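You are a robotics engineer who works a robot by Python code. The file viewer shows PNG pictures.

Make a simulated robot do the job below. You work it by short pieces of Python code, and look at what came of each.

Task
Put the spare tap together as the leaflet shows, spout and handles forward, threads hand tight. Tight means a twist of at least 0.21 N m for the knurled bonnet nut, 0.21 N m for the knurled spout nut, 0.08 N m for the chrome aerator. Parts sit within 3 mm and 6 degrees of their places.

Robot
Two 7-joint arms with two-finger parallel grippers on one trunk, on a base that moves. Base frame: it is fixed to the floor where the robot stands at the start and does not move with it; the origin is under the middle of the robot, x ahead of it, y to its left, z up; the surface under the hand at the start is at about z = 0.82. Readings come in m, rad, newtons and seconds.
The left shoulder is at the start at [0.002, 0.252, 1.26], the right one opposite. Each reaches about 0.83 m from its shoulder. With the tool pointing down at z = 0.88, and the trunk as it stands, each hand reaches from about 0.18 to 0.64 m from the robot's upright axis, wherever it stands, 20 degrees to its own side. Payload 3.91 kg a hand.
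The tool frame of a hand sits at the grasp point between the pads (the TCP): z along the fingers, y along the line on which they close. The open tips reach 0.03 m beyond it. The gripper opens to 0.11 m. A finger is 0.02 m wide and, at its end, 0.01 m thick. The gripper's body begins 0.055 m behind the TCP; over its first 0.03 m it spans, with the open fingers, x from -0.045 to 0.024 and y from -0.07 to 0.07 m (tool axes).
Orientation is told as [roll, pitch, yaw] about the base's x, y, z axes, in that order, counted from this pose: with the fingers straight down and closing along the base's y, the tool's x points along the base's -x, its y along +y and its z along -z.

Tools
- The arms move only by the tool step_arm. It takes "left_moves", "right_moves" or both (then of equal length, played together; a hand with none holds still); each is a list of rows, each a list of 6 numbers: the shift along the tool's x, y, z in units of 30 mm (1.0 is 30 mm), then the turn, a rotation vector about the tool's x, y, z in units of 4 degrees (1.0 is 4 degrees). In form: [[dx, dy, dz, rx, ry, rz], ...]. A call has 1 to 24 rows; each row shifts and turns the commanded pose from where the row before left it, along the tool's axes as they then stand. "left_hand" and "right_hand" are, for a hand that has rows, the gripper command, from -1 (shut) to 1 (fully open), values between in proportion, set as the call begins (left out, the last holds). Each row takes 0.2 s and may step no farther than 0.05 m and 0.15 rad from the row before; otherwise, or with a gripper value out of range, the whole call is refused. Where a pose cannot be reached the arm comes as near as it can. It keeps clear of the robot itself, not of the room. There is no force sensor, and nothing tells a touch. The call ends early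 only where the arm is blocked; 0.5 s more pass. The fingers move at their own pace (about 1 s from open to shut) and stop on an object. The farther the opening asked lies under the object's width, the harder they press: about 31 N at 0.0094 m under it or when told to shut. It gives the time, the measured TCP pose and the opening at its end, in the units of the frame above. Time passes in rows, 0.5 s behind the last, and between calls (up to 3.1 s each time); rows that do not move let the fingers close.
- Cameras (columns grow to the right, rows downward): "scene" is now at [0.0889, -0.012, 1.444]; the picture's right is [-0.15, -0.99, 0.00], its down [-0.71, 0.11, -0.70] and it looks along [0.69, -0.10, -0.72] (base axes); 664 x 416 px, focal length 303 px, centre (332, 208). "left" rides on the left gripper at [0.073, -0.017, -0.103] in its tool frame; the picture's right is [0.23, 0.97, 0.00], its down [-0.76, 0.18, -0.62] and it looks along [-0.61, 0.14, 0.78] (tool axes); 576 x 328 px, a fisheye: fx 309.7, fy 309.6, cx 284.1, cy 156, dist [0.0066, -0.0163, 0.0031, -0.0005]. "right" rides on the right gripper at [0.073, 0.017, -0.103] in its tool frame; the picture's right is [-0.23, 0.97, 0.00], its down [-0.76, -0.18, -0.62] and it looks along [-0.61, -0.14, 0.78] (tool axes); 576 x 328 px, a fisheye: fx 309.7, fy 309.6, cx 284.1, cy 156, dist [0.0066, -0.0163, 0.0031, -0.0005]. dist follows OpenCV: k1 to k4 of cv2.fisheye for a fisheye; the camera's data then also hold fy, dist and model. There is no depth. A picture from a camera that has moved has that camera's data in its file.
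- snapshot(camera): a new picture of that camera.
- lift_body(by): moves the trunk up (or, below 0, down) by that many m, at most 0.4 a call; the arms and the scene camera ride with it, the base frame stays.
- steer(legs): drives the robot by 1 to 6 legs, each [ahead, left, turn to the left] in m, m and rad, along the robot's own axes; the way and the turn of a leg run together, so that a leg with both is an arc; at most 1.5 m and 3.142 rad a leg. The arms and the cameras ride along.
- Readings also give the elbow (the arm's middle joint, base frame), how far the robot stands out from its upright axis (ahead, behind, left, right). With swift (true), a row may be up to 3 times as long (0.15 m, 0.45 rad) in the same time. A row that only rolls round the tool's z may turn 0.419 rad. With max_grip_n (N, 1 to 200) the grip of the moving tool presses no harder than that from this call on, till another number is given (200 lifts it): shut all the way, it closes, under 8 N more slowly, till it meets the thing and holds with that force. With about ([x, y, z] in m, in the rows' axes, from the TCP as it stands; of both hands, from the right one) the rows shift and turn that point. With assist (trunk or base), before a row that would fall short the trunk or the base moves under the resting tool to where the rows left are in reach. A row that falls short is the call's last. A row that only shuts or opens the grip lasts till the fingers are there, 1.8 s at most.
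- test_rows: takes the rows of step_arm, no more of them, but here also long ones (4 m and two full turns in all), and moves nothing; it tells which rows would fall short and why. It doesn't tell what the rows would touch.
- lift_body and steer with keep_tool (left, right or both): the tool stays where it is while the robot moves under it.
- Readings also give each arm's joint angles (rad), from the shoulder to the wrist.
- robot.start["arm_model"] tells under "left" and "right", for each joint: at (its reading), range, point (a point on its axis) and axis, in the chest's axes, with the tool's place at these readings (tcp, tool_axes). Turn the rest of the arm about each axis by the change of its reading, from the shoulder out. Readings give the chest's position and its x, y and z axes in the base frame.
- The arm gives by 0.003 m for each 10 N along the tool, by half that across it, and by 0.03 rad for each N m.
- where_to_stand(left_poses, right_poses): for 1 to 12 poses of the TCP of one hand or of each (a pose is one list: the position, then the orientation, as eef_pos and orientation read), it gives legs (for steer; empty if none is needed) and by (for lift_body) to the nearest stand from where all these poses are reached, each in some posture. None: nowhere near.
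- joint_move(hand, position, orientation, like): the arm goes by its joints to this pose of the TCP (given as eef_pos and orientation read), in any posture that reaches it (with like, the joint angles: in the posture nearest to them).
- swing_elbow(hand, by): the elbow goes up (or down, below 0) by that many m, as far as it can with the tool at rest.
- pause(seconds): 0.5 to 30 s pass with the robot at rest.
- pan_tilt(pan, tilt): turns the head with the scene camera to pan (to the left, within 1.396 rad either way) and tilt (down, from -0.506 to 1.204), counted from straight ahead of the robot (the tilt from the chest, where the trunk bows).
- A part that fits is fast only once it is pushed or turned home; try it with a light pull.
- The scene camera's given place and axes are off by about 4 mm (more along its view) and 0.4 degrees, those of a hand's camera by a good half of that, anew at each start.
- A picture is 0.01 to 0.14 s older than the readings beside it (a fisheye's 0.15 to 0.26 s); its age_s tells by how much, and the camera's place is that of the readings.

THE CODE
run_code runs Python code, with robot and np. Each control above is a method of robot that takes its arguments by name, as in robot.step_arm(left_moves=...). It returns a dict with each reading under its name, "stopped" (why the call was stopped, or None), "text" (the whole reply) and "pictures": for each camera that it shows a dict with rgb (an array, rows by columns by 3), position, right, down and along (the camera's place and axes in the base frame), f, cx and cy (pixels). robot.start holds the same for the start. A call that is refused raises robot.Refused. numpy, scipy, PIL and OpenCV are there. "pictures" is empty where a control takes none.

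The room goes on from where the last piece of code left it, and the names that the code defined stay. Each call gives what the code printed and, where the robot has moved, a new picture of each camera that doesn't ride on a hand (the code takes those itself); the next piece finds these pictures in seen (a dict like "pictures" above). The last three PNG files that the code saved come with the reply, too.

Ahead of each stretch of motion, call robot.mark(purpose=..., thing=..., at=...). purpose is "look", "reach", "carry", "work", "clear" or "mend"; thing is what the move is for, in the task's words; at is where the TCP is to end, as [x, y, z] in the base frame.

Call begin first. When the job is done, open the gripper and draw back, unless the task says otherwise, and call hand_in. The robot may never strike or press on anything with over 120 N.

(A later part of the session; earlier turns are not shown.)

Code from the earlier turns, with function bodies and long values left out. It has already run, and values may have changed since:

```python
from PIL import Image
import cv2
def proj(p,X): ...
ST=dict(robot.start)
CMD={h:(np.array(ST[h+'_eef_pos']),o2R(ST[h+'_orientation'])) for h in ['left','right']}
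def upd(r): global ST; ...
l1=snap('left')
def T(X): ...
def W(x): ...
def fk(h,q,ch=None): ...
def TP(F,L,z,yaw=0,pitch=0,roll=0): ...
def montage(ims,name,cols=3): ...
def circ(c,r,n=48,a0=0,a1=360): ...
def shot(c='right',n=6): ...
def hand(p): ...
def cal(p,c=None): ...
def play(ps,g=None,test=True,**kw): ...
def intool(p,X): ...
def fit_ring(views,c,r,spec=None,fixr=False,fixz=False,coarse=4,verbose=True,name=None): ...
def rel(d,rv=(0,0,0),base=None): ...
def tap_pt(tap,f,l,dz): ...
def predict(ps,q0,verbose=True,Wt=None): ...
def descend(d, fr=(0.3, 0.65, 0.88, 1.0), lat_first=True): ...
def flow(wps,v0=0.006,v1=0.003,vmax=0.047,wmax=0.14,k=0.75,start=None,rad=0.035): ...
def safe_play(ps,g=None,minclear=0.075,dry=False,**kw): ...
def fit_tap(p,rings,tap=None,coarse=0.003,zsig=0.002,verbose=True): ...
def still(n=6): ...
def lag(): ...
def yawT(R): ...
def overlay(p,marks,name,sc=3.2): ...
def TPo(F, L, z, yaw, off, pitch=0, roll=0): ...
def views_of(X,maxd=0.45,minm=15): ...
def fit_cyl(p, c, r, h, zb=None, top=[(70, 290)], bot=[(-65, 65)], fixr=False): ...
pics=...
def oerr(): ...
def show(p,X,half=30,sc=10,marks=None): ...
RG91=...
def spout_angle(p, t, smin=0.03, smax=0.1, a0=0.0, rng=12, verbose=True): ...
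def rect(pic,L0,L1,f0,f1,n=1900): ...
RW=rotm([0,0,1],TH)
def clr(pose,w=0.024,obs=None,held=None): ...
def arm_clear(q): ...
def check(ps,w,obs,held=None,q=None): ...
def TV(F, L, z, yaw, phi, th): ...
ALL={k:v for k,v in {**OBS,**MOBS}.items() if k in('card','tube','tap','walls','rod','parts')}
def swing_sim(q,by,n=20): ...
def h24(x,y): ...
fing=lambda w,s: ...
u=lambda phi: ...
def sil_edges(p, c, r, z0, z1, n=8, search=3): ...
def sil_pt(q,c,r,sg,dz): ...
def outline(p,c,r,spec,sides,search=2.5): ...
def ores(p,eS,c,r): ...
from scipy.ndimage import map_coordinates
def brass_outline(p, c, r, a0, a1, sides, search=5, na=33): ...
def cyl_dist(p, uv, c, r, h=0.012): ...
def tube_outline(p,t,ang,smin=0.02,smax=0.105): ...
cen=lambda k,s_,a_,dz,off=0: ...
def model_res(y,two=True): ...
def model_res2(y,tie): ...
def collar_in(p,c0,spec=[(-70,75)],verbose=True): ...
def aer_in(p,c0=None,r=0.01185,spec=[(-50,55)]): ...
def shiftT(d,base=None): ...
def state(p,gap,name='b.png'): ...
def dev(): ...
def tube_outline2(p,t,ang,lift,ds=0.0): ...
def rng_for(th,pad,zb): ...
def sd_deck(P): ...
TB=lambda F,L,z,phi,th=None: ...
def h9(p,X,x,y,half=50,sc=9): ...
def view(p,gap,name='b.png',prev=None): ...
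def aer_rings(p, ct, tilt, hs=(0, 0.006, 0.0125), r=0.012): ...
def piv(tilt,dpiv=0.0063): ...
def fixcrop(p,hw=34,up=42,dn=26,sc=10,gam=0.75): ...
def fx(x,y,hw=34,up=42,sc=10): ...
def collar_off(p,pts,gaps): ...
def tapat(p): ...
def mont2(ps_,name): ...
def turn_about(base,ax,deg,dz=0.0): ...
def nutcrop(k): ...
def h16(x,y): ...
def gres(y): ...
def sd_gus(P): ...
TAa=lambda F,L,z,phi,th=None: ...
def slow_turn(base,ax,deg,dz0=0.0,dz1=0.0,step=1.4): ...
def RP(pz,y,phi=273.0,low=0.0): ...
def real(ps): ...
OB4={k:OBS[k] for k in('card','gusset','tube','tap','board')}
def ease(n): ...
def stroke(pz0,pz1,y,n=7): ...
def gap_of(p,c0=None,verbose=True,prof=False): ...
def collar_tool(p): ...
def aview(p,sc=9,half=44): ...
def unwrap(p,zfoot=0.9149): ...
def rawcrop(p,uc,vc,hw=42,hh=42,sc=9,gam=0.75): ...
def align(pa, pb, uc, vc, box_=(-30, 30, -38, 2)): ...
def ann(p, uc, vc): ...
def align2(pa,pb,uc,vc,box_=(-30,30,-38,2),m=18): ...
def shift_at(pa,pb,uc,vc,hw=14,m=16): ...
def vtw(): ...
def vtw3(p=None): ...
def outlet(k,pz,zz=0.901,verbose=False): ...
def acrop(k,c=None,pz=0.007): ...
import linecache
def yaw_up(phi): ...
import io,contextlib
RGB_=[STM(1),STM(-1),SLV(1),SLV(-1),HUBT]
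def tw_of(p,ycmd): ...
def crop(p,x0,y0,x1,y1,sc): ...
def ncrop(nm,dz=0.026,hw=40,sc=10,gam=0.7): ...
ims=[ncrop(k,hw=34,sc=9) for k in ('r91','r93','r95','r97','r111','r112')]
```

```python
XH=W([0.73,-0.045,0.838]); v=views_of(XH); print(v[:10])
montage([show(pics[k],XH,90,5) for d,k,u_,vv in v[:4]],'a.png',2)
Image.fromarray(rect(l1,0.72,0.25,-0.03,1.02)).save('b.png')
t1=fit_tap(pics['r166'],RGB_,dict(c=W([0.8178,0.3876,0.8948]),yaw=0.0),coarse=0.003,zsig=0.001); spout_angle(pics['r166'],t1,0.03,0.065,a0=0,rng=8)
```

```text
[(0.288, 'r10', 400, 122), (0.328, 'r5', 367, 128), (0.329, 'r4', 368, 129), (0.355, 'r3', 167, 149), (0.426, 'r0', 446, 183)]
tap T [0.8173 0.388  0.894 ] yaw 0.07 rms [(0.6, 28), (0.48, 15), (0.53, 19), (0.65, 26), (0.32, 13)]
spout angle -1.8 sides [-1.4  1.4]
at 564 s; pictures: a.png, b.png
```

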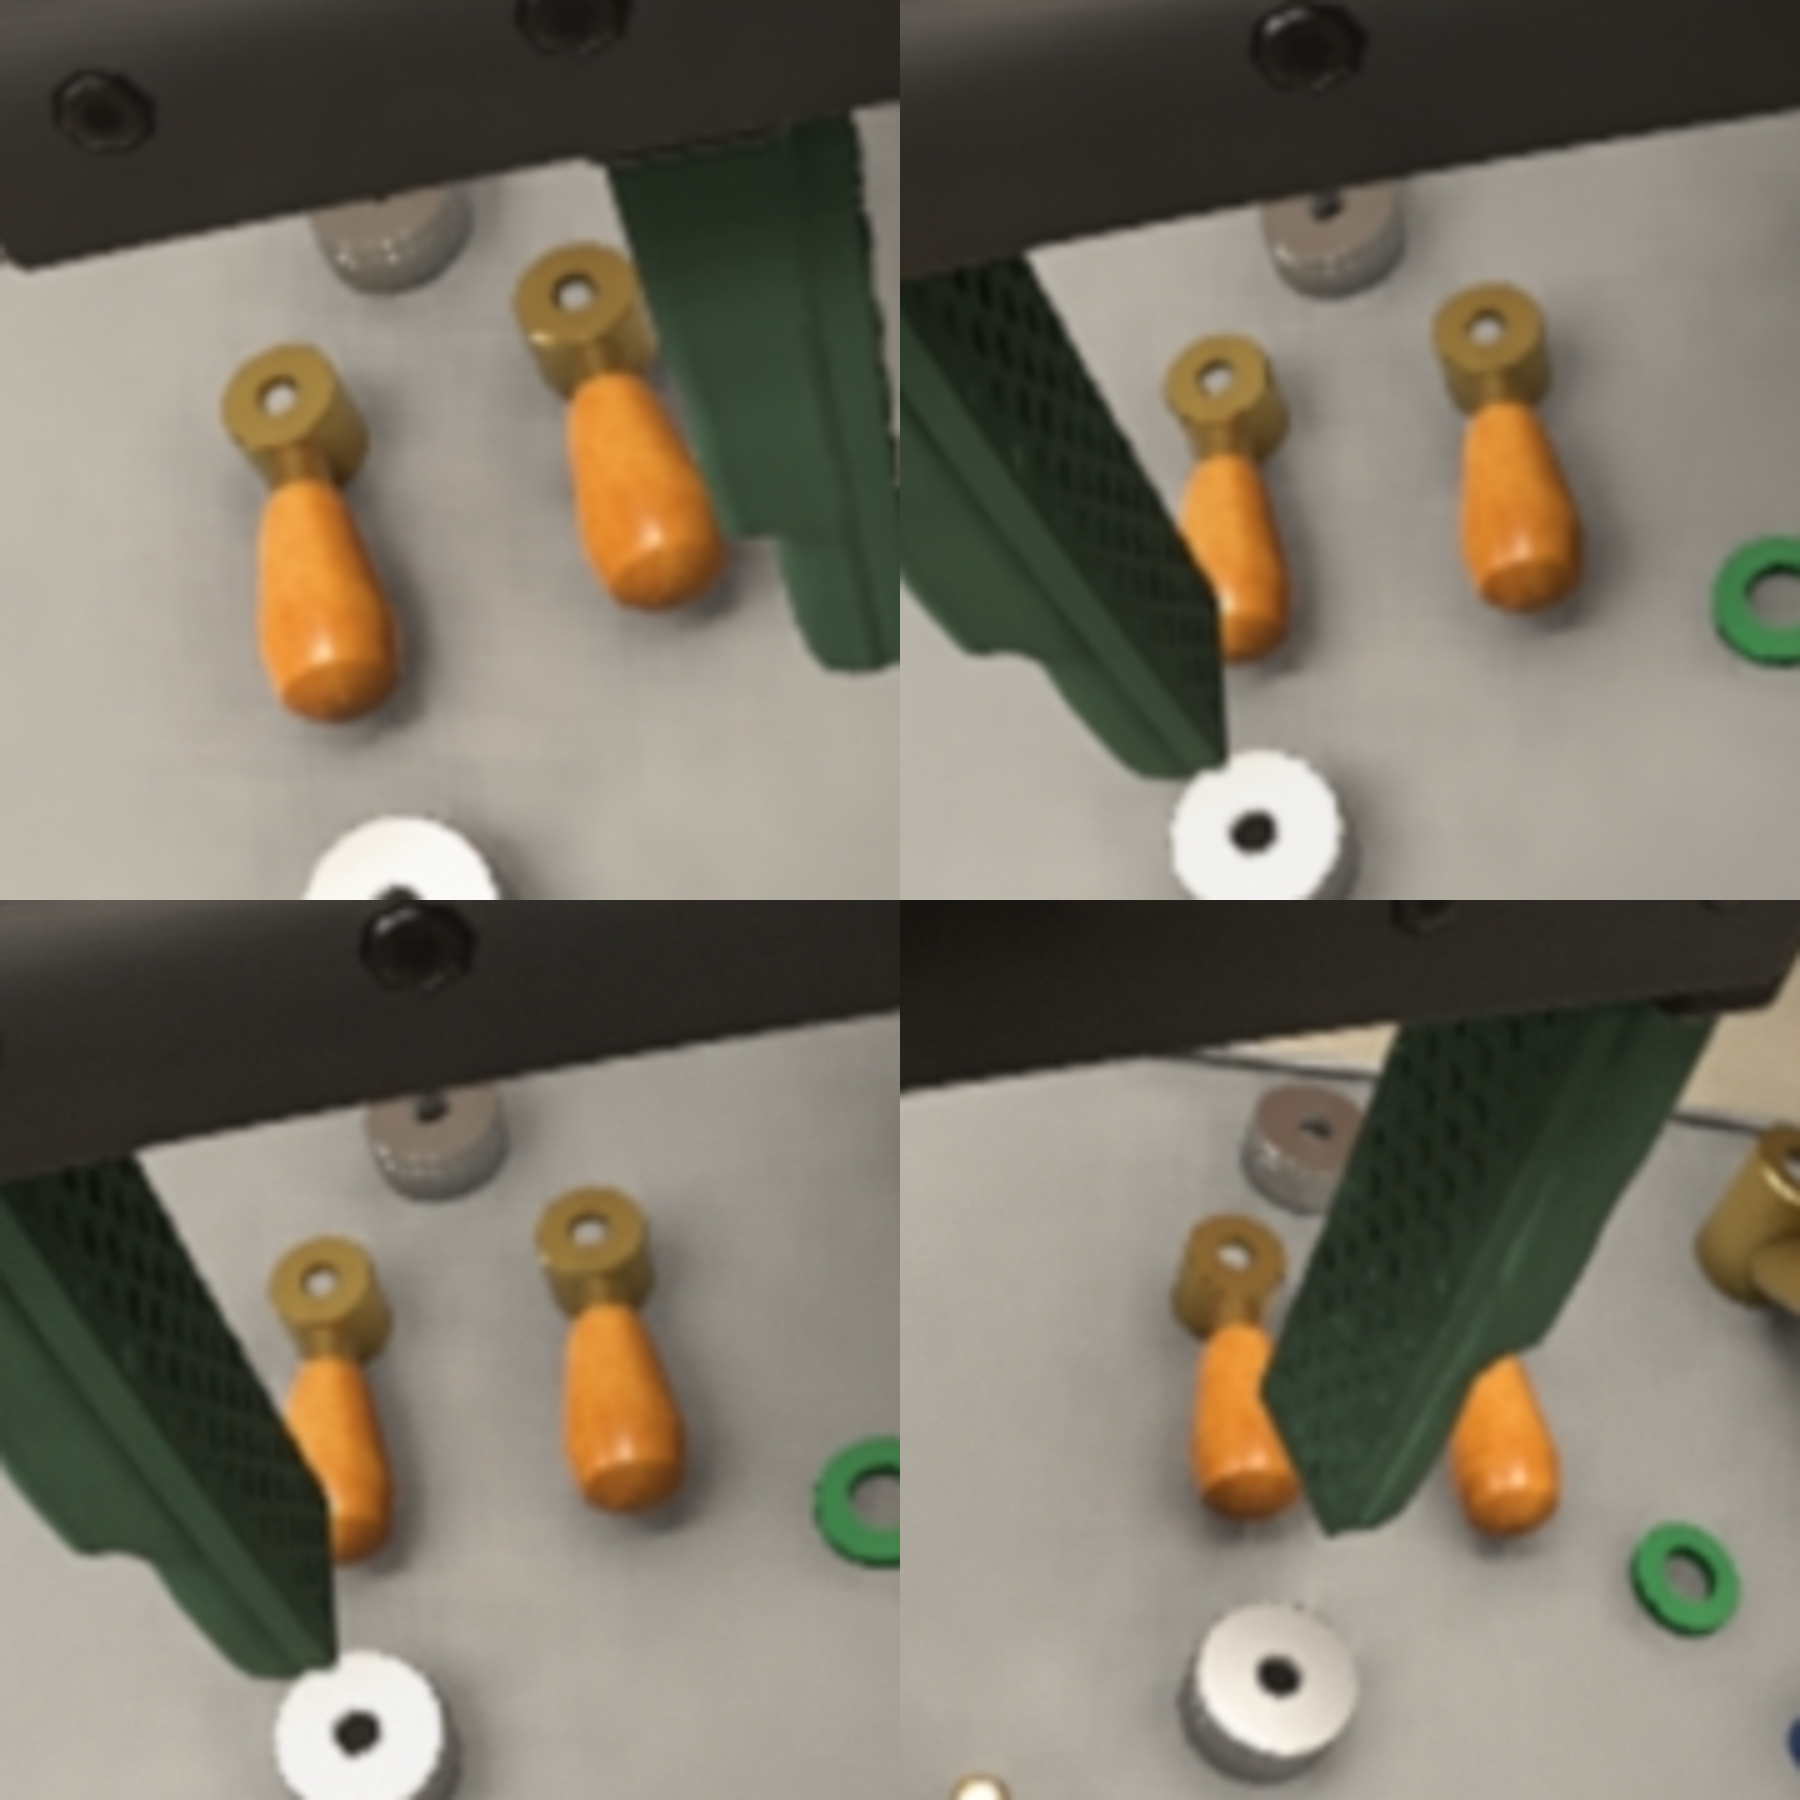

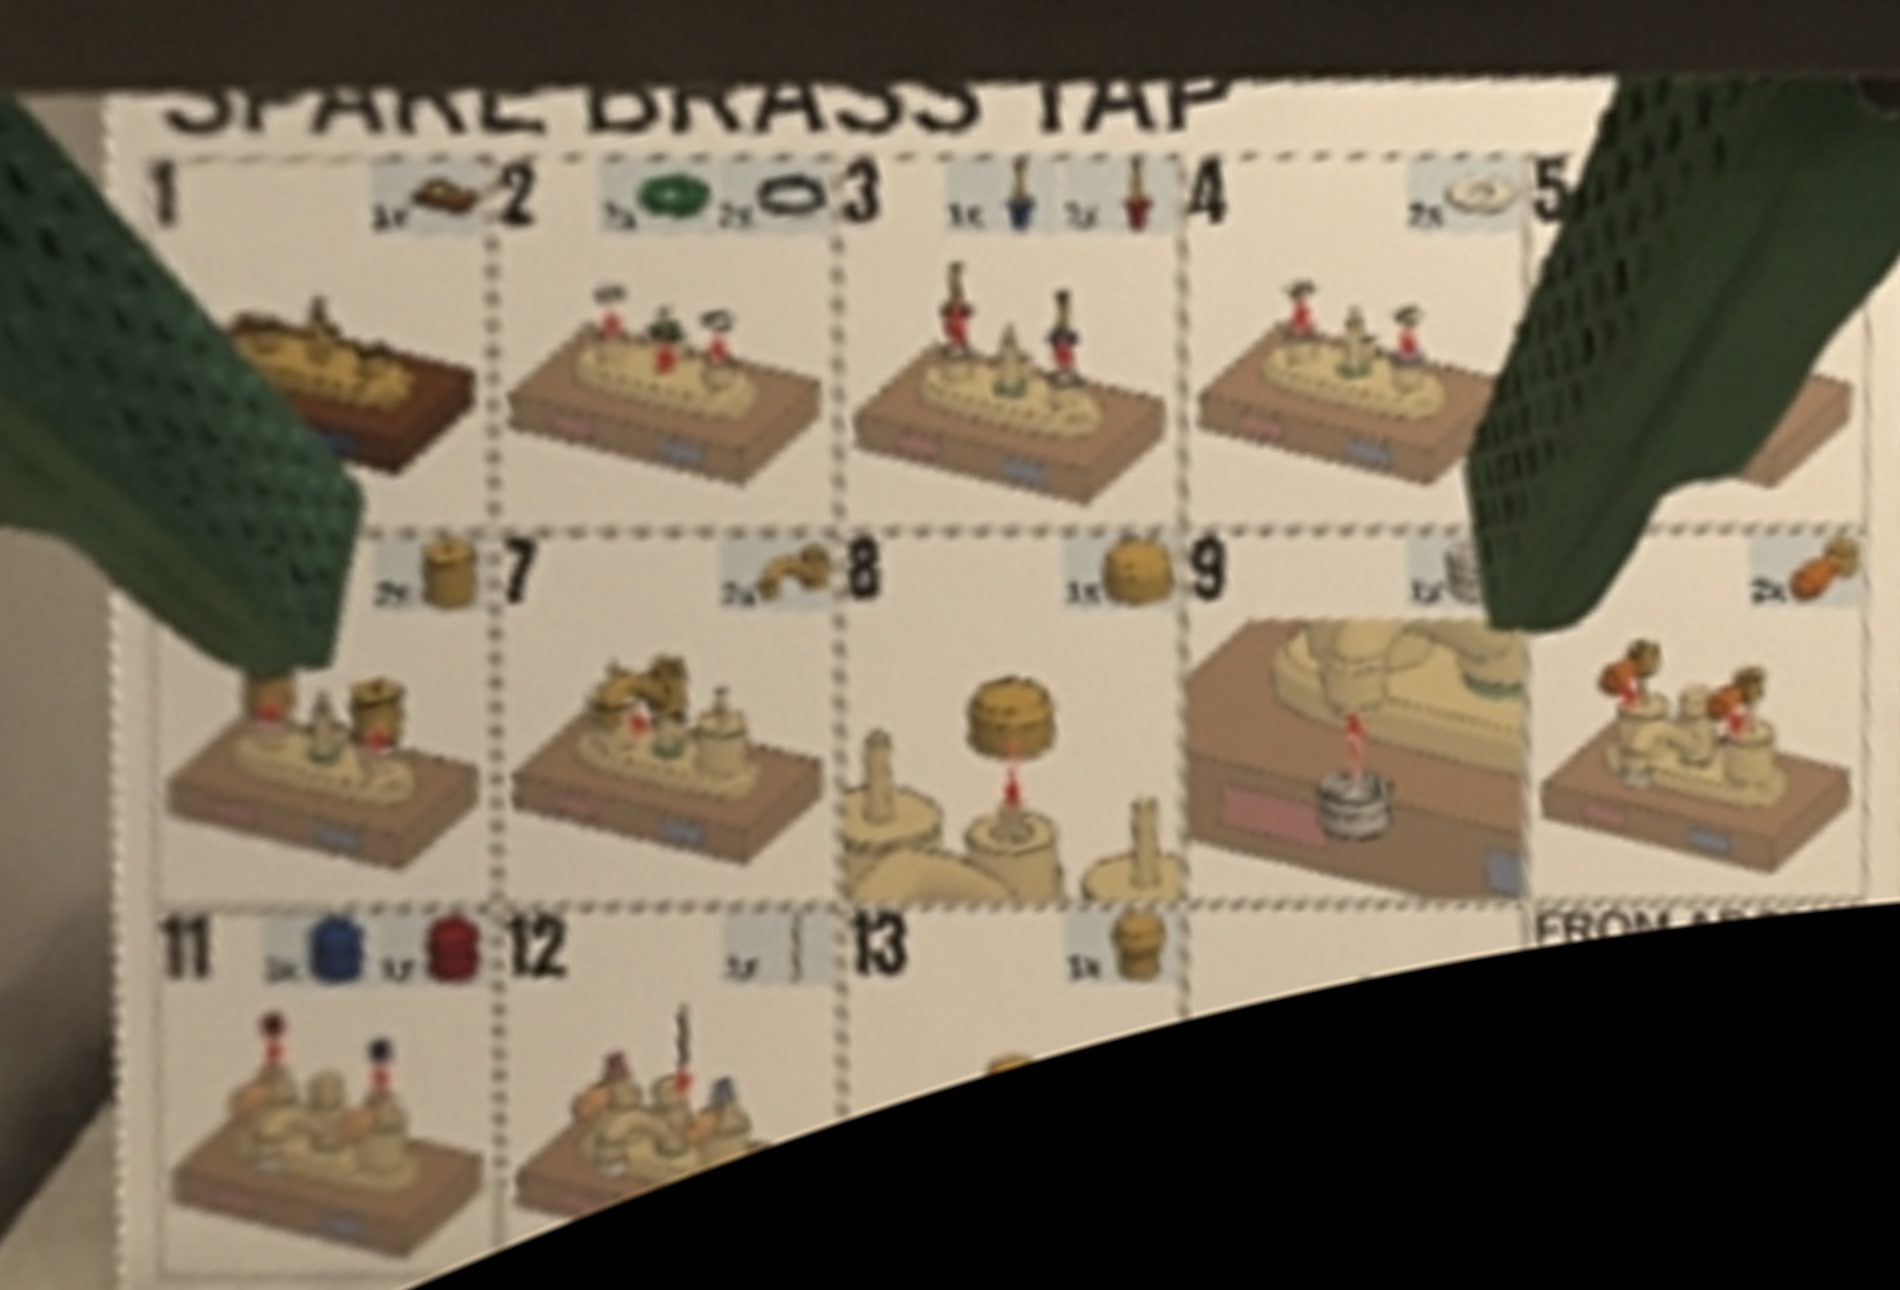

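```python
ims=[]
for k in ['r60','r61','r80','r81']:
    p=pics[k]; mk=[]
    for L_ in (-0.017,-0.077):
        mk+=[(circ(W([0.749,L_,0.845]),0.0135,40),(0,255,255)),(circ(W([0.749,L_,0.826]),0.0135,40),(255,0,0))]
    overlay(p,mk,'a.png',1.7); ims.append(np.array(Image.open('a.png')))
montage(ims,'a.png',2)
```

```text
at 564 s; pictures: a.png
```

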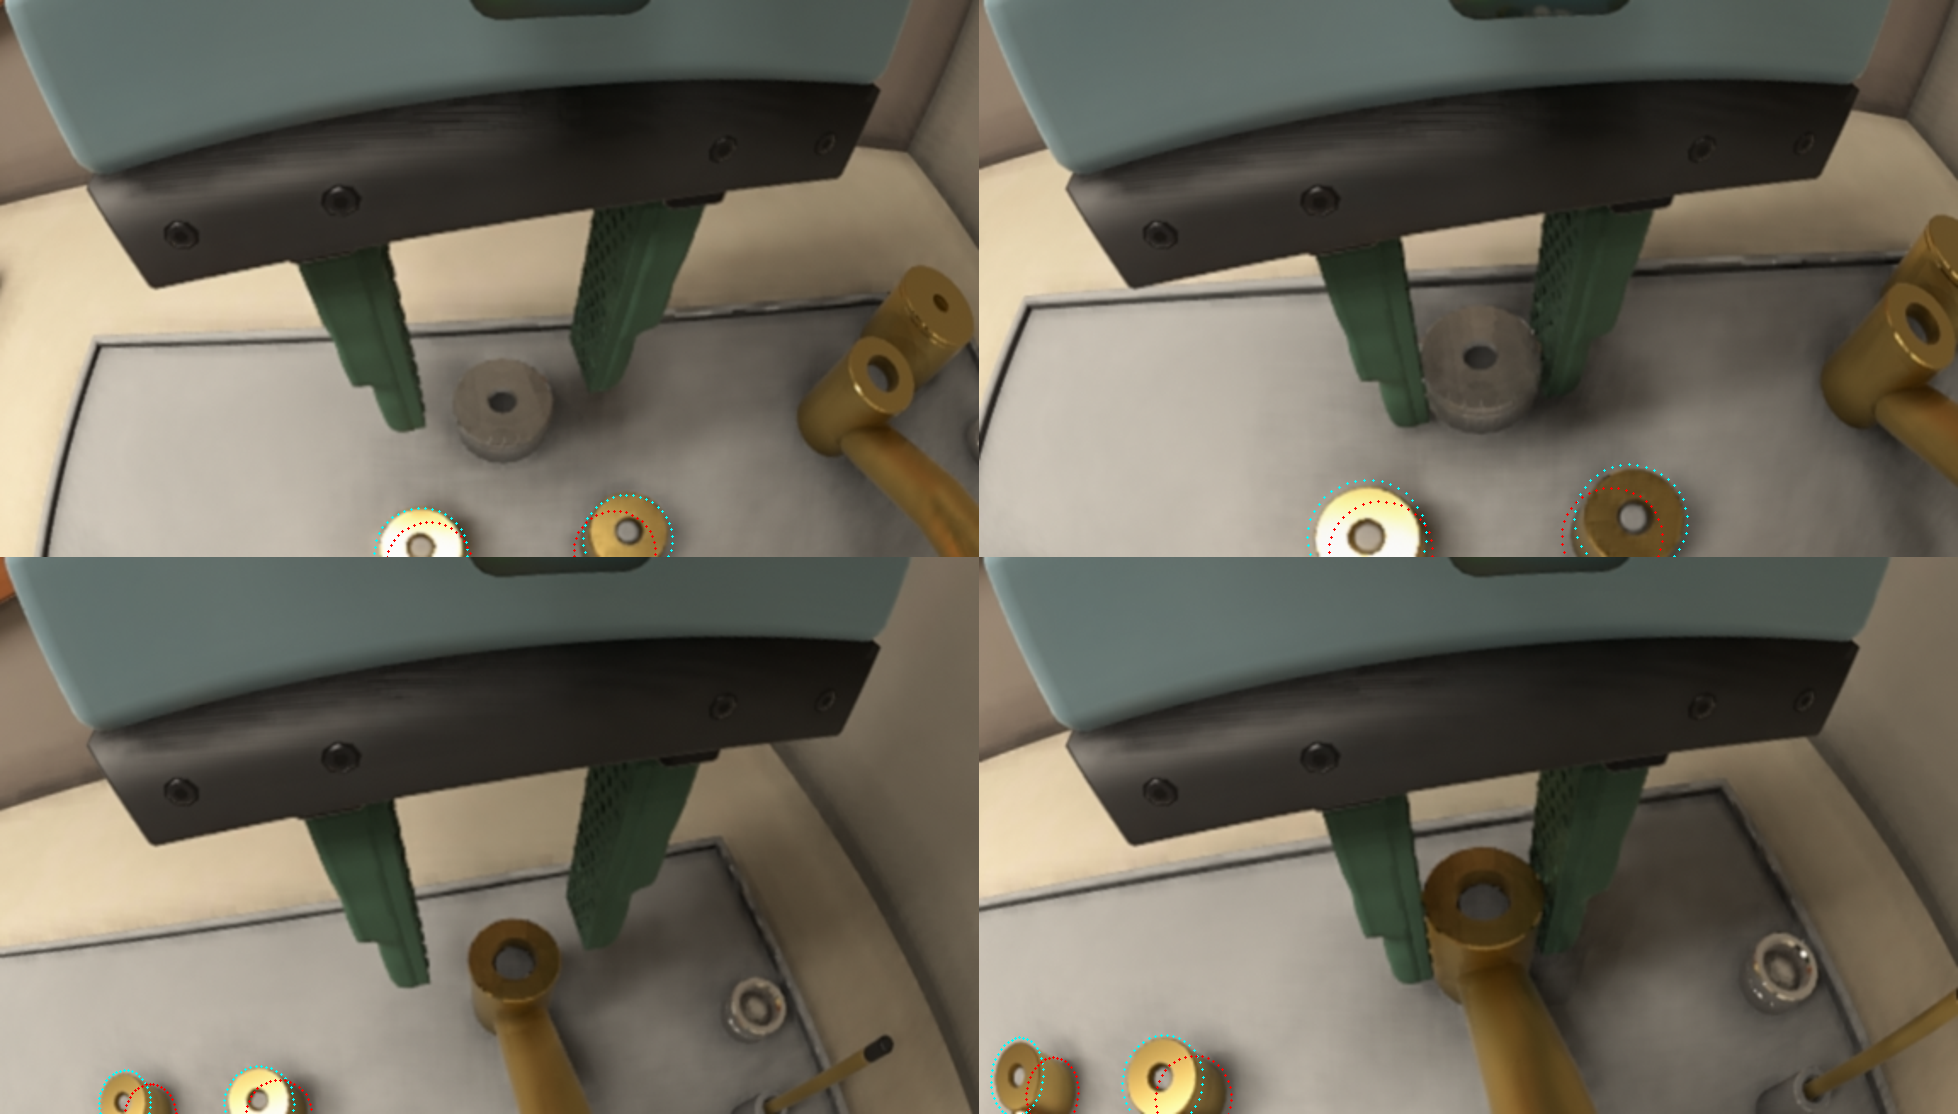

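```python
c=T(CMD['right'][0])
robot.mark(purpose='reach',thing='first handle',at=[float(x) for x in W([0.7486,-0.017,0.861])])
ps=[CMD['right']]+flow([TP(c[0],c[1],0.998,-180),TP(0.78,0.16,0.985,-180),TP(0.7486,-0.017,0.925,-180),TP(0.7486,-0.017,0.888,-180)]); ps+=[ps[-1]]
out=check(ps,0.037,ALL); print(len(ps),[min(clr(x,0.037,OB4).values()) for x in ps[:9]])
r=safe_play(ps,g=0.037); print(r['stopped'],dev(),oerr())
p=still(); pics['r167']=p
mk=[]
for L_ in (-0.017,-0.077): mk+=[(circ(W([0.749,L_,0.845]),0.0135,40),(0,255,255)),(circ(W([0.749,L_,0.826]),0.0135,40),(255,0,0))]
overlay(p,mk,'a.png')
```

```text
end q [ 0.51  1.91 -1.46  1.71 -1.19  0.53  0.56] elb [ 0.594 -0.081  1.337] min clear 0.092 at row 0 max j2 1.98 min margin [1.61 0.58 1.11 0.69 0.84 0.3  1.85] err 0.0
{'card': (0.0867, 7), 'tube': (0.0219, 0), 'tap': (0.0036, 0), 'walls': (0.0374, 0), 'rod': (0.1767, 15), 'parts': (0.01, 15)}
arm: card 0.038 lowest 1.06 wall 0.244 max dq [0.14 0.19 0.15 0.13 0.13 0.2  0.13]
17 [0.0033, 0.0033, 0.0068, 0.0228, 0.0247, 0.0382, 0.0757, 0.0867, 0.1001]
end q [ 0.51  1.91 -1.46  1.71 -1.19  0.53  0.56] elb [ 0.594 -0.081  1.337] min clear 0.092 at row 0 max j2 1.98 min margin [1.61 0.58 1.11 0.69 0.84 0.3  1.85] err 0.0
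rows 17
t 567.6 T [ 0.7472 -0.018   0.8866] w 0.0371 q [ 0.48  1.91 -1.45  1.72 -1.17  0.51  0.55] elbT [ 0.593 -0.081  1.34 ]
None [-2.3 -1.3 -1.4] (array([-0.   ,  0.003,  0.001]), array([ 0.0016,  0.0012, -0.0012]), array([-0.0014, -0.001 , -0.0014]), array([-0.0032, -0.0016, -0.0013]))
at 568 s; pictures: scene, a.png
```

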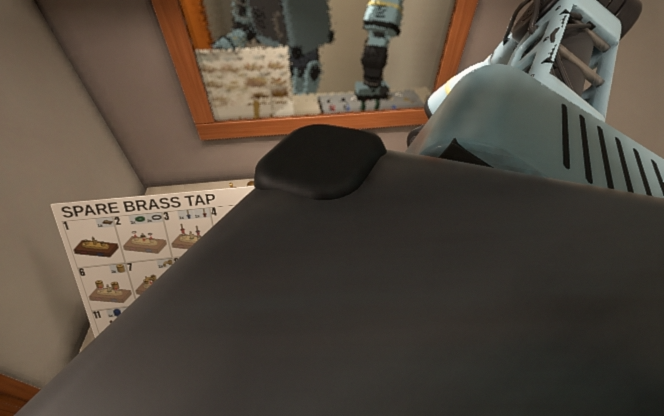

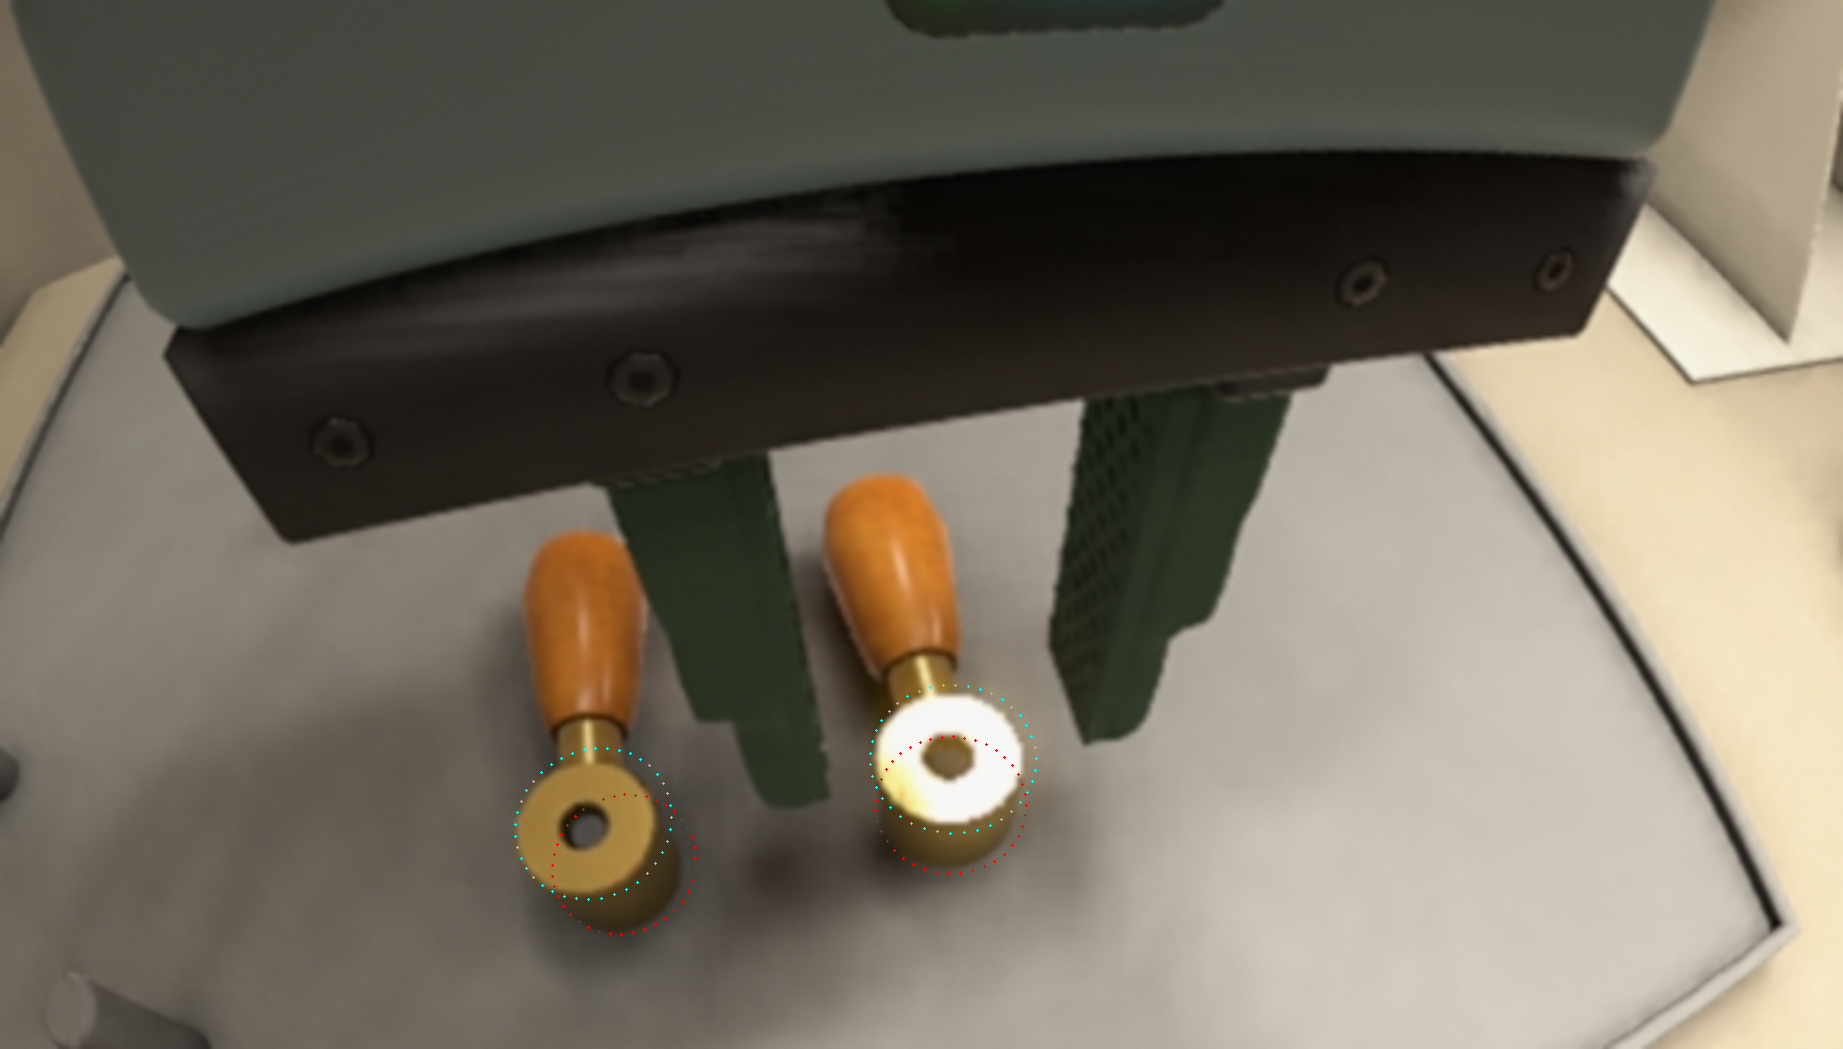

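```python
p=pics['r167']; HX={}
for nm,L_ in (('l',-0.018),('r',-0.078)):
    c,r_=fit_ring([p],W([0.749,L_,0.845]),0.012,None,fixz=True,coarse=3)
    HX[nm]=fit_cyl(p,c,r_,0.019,zb=0.826,top=[(0,150),(210,360)],bot=[(-60,60)])
c,r_=fit_ring([pics['r61'],pics['r80'],pics['r81'],p],HX['r'][:3],0.012,[(-140,140)],coarse=2)
def orange(p):
    a=p['rgbf']; return np.clip(((a[...,0]-a[...,1])/(a[...,0]+20)-0.2)/0.14,0,1)
def lever_dir(p,hub,zl,d0=180,ss=np.arange(0.028,0.062,0.003),verbose=True):
    # middle line of the orange lever; angle from -F, anticlockwise
    q=cal(p); o=np.array(q['position']); M=orange(p); a=np.radians(d0); ax=RW@np.array([np.cos(a),np.sin(a),0]); lat=RW@np.array([-np.sin(a),np.cos(a),0]); out=[]
    for s in ss:
        C=np.r_[hub[:2],zl]+ax*s; n=np.cross(C-o,ax); n/=np.linalg.norm(n); n*=np.sign(n@lat); ds=np.arange(-0.02,0.02,0.00005)
        uv=proj(q,C+np.outer(ds,n)); m=map_coordinates(M,[uv[:,1],uv[:,0]],order=1); k=np.where(m>0.5)[0]
        if len(k)<100: continue
        out.append((s,(ds[k[0]]+ds[k[-1]])/2/(n@lat),(ds[k[-1]]-ds[k[0]])/2))
    out=np.array(out); ang=np.degrees(np.arctan2(out[:,1],out[:,0]))
    if verbose: print('lever angles',np.round(ang,1),'r',np.round(out[:,2]*1000,1))
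    return d0-180+float(np.median(ang))
for zl in (0.836,0.838,0.840):
    print(zl,[round(lever_dir(p,HX[k],zl,verbose=zl==0.838),1) for k in 'lr'])
mk=[]
for x in HX.values(): mk+=[(circ(x[:3],x[3],40),(0,255,255)),(circ(x[:3]-[0,0,x[4]],x[3],40),(255,0,0)),(np.array([np.r_[x[:2],0.838]+RW@[-s,0,0] for s in np.arange(0,0.075,0.005)]),(0,0,255))]
montage([show(p,W([0.73,-0.047,0.84]),100,7,mk)],'a.png')
```

```text
ring T [ 0.7488 -0.0177  0.845 ] r 0.01181 rms [(0.21, 60)]
cyl top [ 0.7496 -0.0179  0.8468] r 0.01168 h 0.0208 rms 0.17 tool [ 0.0021 -0.0003  0.0399]
ring T [ 0.7496 -0.0784  0.845 ] r 0.01173 rms [(0.23, 60)]
cyl top [ 0.7504 -0.0779  0.8465] r 0.01161 h 0.0205 rms 0.23 tool [0.0028 0.0598 0.0401]
ring T [ 0.7498 -0.0775  0.8464] r 0.01157 rms [(0.75, 24), (0.51, 26), (0.51, 38), (0.83, 33)]
0.836 [-0.0, 1.9]
lever angles [0.2 0.4 0.4 0.4 0.5 0.3 0.2 0.2 0.2 0.3 0.4 0.4] r [ 8.7  9.2  9.6 10.  10.4 10.7 10.9 11.2 11.5 11.4 10.8 10.2]
lever angles [1.5 1.3 1.1 1.1 1.2 1.1 1.2 1.2 1.1 1.  0.9 0.9] r [ 8.7  9.2  9.7 10.  10.3 10.6 11.  11.2 11.4 11.2 10.6  9.9]
0.838 [0.3, 1.1]
0.84 [0.6, 0.4]
at 568 s; pictures: a.png
```

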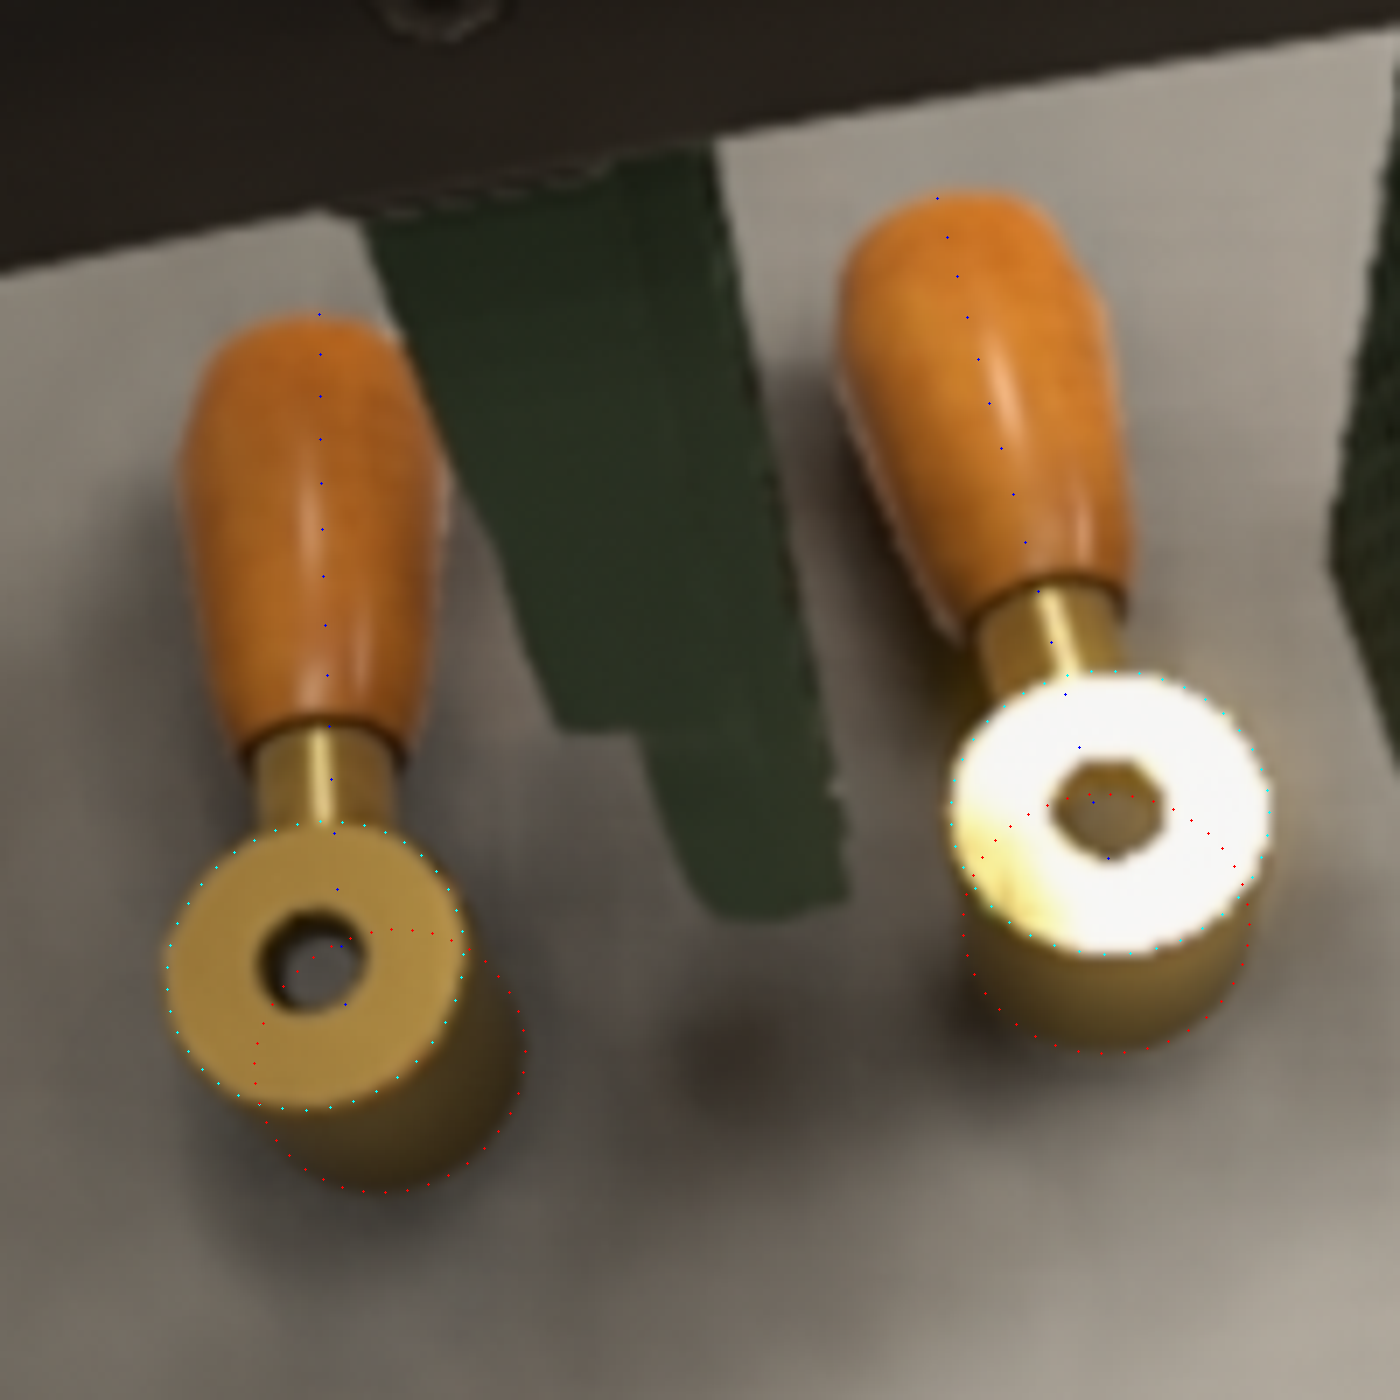

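```python
r=play(descend([0.0021,-0.0003,0.0255]),g=0.033); print(r['stopped'],dev(),lag())
p=still(); pics['r168']=p
x=fit_cyl(p,HX['l'][:3],0.0117,0.0205,zb=0.826,top=[(0,150),(210,360)],bot=[(-60,60)],fixr=True)
montage([show(p,x[:3],90,6,[(circ(x[:3],x[3],40),(0,255,255)),(circ(x[:3]-[0,0,x[4]],x[3],40),(255,0,0))])],'a.png')
```

```text
t 569.3 T [ 0.749  -0.0179  0.8622] w 0.033 q [ 0.46  1.84 -1.46  1.66 -1.18  0.48  0.56] elbT [ 0.601 -0.074  1.318]
None [-2.2 -0.9 -0.5] -0.0005270517867879132
cyl top [ 0.7489 -0.017   0.8469] r 0.0117 h 0.0209 rms 0.38 tool [ 0.0001 -0.0002  0.0149]
at 570 s; pictures: scene, a.png
```

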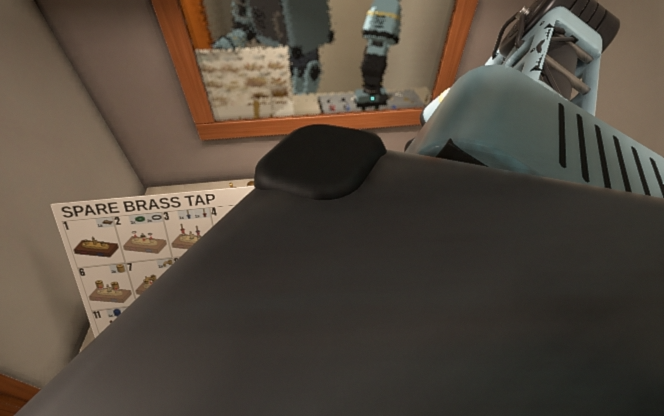

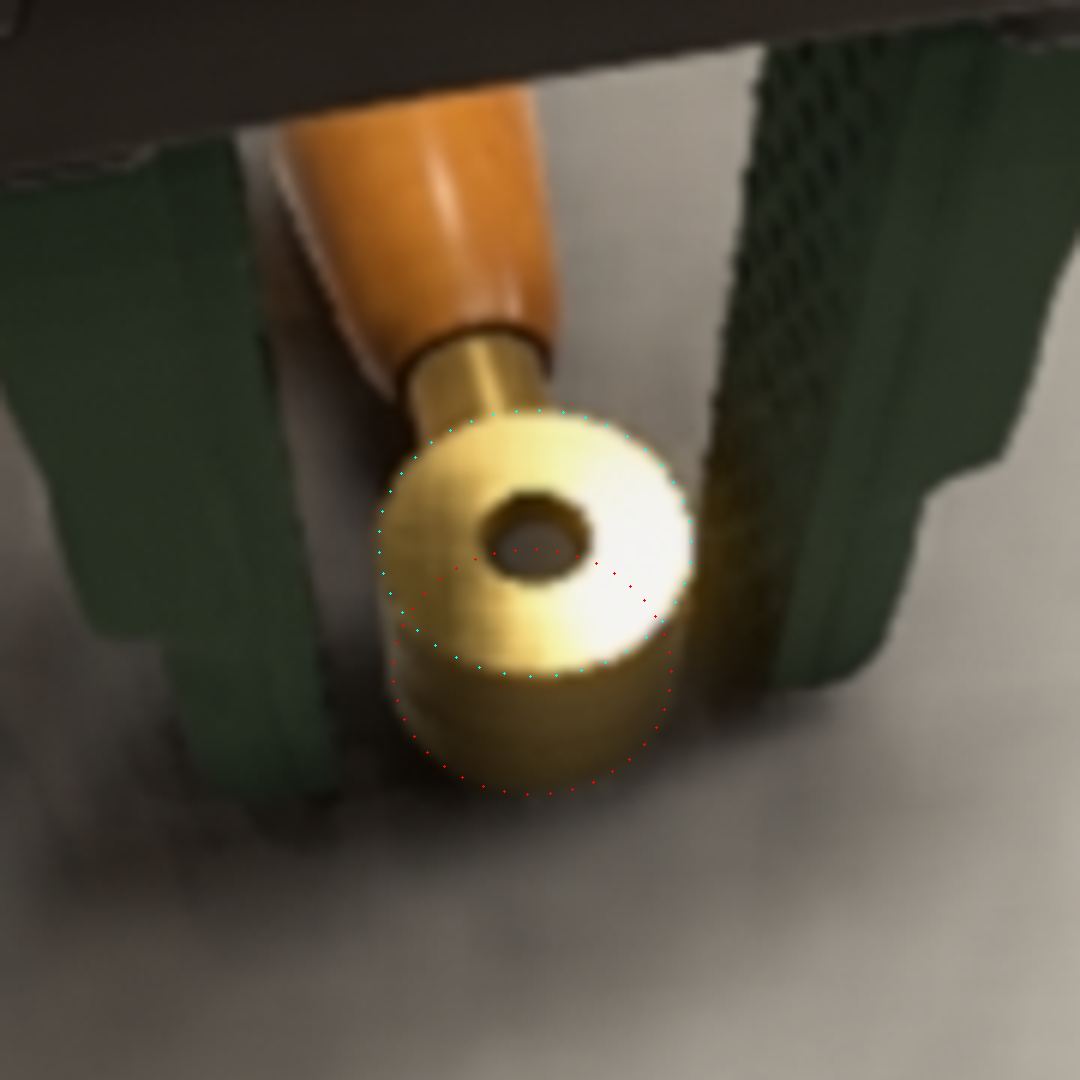

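```python
q0=np.array(ST['right_joint angles']); c=T(CMD['right'][0]); hh=np.array([0.0001,-0.0001,0.0352])
def trip_tap(st,F,L,z,yaw=-180,zl=0.915,via=(0.80,0.18,0.99),zo=1.005,off=(0,0),lean=None):
    c=T(st[0]); y0=yawT(st[1]); y0=y0+360*round((yaw-y0)/360); ym=(y0+yaw)/2
    v=TP(*via,ym) if lean is None else TV(*via,ym,*lean)
    return flow([TP(c[0],c[1],zl,y0),v,TPo(F,L,zo,yaw,off),TPo(F,L,z,yaw,off)],start=st)
for by in (0,0.02,-0.03):
  for via,lean in (((0.80,0.18,0.99),None),((0.84,0.18,0.99),None),((0.74,0.16,0.99),None),((0.80,0.18,0.99),(0,12)),((0.80,0.18,0.99),(90,12))):
    q=swing_sim(q0,by) if by else q0
    ps=trip_tap(CMD['right'],0.8172,0.438,0.9435,via=via,lean=lean); print(by,via,lean,len(ps),end=' '); out=predict(ps,q)
```

```text
0 (0.8, 0.18, 0.99) None 16 end q [ 1.05  0.76 -0.73  1.08 -2.13  1.65  1.06] elb [0.645 0.182 1.126] min clear 0.06 at row 15 max j2 1.95 min margin [1.59 0.61 1.11 0.73 0.73 0.24 1.87] err 0.0
0 (0.84, 0.18, 0.99) None 17 end q [ 1.06  0.77 -0.76  1.08 -2.11  1.64  1.07] elb [0.647 0.181 1.128] min clear 0.063 at row 16 max j2 1.95 min margin [1.61 0.62 1.11 0.78 0.75 0.26 1.9 ] err 0.0
0 (0.74, 0.16, 0.99) None 16 end q [ 1.03  0.75 -0.68  1.08 -2.17  1.67  1.05] elb [0.643 0.184 1.121] min clear 0.056 at row 15 max j2 1.99 min margin [1.52 0.58 1.11 0.57 0.69 0.21 1.77] err 0.0
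0 (0.8, 0.18, 0.99) (0, 12) 16 end q [ 1.08  0.78 -0.8   1.08 -2.09  1.62  1.08] elb [0.649 0.179 1.132] min clear 0.066 at row 15 max j2 1.95 min margin [1.62 0.62 1.11 0.78 0.78 0.26 1.89] err 0.0
0 (0.8, 0.18, 0.99) (90, 12) 16 end q [ 1.03  0.74 -0.67  1.08 -2.18  1.67  1.05] elb [0.642 0.184 1.119] min clear 0.055 at row 15 max j2 1.95 min margin [1.53 0.61 1.11 0.72 0.68 0.17 1.88] err 0.0
0.02 (0.8, 0.18, 0.99) None 16 end q [-1.15  2.57  0.28  1.08 -0.58  0.86  0.89] elb [0.648 0.256 1.316] min clear 0.156 at row 15 max j2 2.57 min margin [0.   0.   1.5  0.73 2.23 1.13 2.11] err 0.0
0.02 (0.84, 0.18, 0.99) None 17 end q [-1.15  2.57  0.28  1.08 -0.58  0.86  0.89] elb [0.648 0.256 1.316] min clear 0.156 at row 16 max j2 2.57 min margin [0.   0.   1.5  0.78 2.23 1.13 2.11] err 0.0
0.02 (0.74, 0.16, 0.99) None 16 end q [-1.15  2.57  0.28  1.08 -0.58  0.86  0.89] elb [0.648 0.256 1.316] min clear 0.151 at row 7 max j2 2.57 min margin [0.   0.   1.5  0.57 2.23 1.13 2.11] err 0.0
0.02 (0.8, 0.18, 0.99) (0, 12) 16 end q [-1.15  2.57  0.28  1.08 -0.58  0.86  0.89] elb [0.648 0.256 1.316] min clear 0.156 at row 15 max j2 2.57 min margin [0.   0.   1.5  0.78 2.23 1.12 2.11] err 0.0
0.02 (0.8, 0.18, 0.99) (90, 12) 16 end q [-1.15  2.57  0.28  1.08 -0.58  0.86  0.89] elb [0.648 0.256 1.316] min clear 0.156 at row 15 max j2 2.57 min margin [0.   0.   1.5  0.72 2.23 1.12 2.11] err 0.0
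-0.03 (0.8, 0.18, 0.99) None 16 end q [ 1.34  0.88 -1.36  1.08 -1.74  1.42  1.15] elb [0.667 0.174 1.186] min clear 0.106 at row 15 max j2 1.95 min margin [1.57 0.62 0.67 0.73 1.12 0.49 1.8 ] err 0.0
-0.03 (0.84, 0.18, 0.99) None 17 end q [ 1.35  0.88 -1.38  1.08 -1.73  1.41  1.15] elb [0.667 0.174 1.188] min clear 0.107 at row 16 max j2 1.94 min margin [1.55 0.62 0.66 0.78 1.13 0.5  1.82] err 0.0
-0.03 (0.74, 0.16, 0.99) None 16 end q [ 1.33  0.88 -1.33  1.08 -1.76  1.43  1.15] elb [0.666 0.173 1.183] min clear 0.104 at row 15 max j2 1.96 min margin [1.59 0.6  0.67 0.57 1.11 0.48 1.74] err 0.0
-0.03 (0.8, 0.18, 0.99) (0, 12) 16 end q [ 1.36  0.88 -1.39  1.08 -1.72  1.4   1.15] elb [0.668 0.174 1.189] min clear 0.109 at row 15 max j2 1.94 min margin [1.54 0.63 0.67 0.78 1.14 0.49 1.83] err 0.0
-0.03 (0.8, 0.18, 0.99) (90, 12) 16 end q [ 1.31  0.87 -1.3   1.08 -1.77  1.44  1.15] elb [0.666 0.173 1.181] min clear 0.103 at row 15 max j2 1.94 min margin [1.59 0.62 0.67 0.72 1.09 0.43 1.8 ] err 0.0
at 570 s; pictures: none, as the robot has not moved
```

```python
r=upd(robot.swing_elbow(hand='right',by=-0.03)); print(r['stopped'],np.round(r['right_joint angles'],2),np.round(T(r['right_elbow']),3),dev(),oerr())
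p=shot(); pics['r169']=p
x=fit_cyl(p,x[:3],0.0117,0.0205,zb=0.826,top=[(0,150),(210,360)],bot=[(-60,60)],fixr=True); d=intool(p,x[:3])
assert abs(d[0])<0.003 and abs(d[1])<0.003
b=rel([d[0],d[1],0]) if np.hypot(d[0],d[1])>0.0006 else CMD['right']
r=play([b]*3,g=0.0,test=False,max_grip_n=200); print(r['stopped'],dev())
p=still(); pics['r170']=p
x=fit_cyl(p,x[:3],0.0117,0.0205,zb=0.826,top=[(0,150),(210,360)],bot=[(-60,60)],fixr=True); print(lever_dir(p,x,0.840,ss=np.arange(0.026,0.045,0.003)),ST['right_width'])
montage([show(p,x[:3],90,6,[(circ(x[:3],x[3],40),(0,255,255)),(circ(x[:3]-[0,0,x[4]],x[3],40),(255,0,0))])],'a.png')
ps=trip_tap(CMD['right'],0.8172,0.438,0.9435); out=predict(ps,ST['right_joint angles'])
```

```text
None [ 1.12  1.87 -1.91  1.66 -1.43  0.67  0.65] [ 0.576 -0.111  1.288] [-2.2 -0.5  0.1] (array([0.001, 0.   , 0.003]), array([0.0016, 0.0007, 0.0009]), array([-0.0022, -0.0009, -0.0001]), array([-0.0022, -0.0001,  0.0003]))
cyl top [ 0.7506 -0.0175  0.8468] r 0.0117 h 0.0208 rms 0.38 tool [0.0005 0.0002 0.0145]
t 572.5 T [ 0.7485 -0.0176  0.8623] w 0.023 q [ 1.12  1.87 -1.91  1.66 -1.43  0.67  0.65] elbT [ 0.576 -0.111  1.288]
None [-2.4 -0.8 -0. ]
cyl top [ 0.7505 -0.0175  0.8467] r 0.0117 h 0.0207 rms 0.48 tool [0.0005 0.0002 0.0145]
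lever angles [ 0.1 -0.2 -1.2 -1.7 -1.6 -1.7 -2.1] r [8.  8.3 8.2 8.3 8.5 8.8 8.7]
-1.6369886268353044 0.023
end q [ 1.34  0.88 -1.34  1.09 -1.75  1.42  1.16] elb [0.668 0.173 1.185] min clear 0.106 at row 15 max j2 1.95 min margin [1.57 0.61 0.67 0.73 1.12 0.49 1.8 ] err 0.0
at 573 s; pictures: scene, a.png
```

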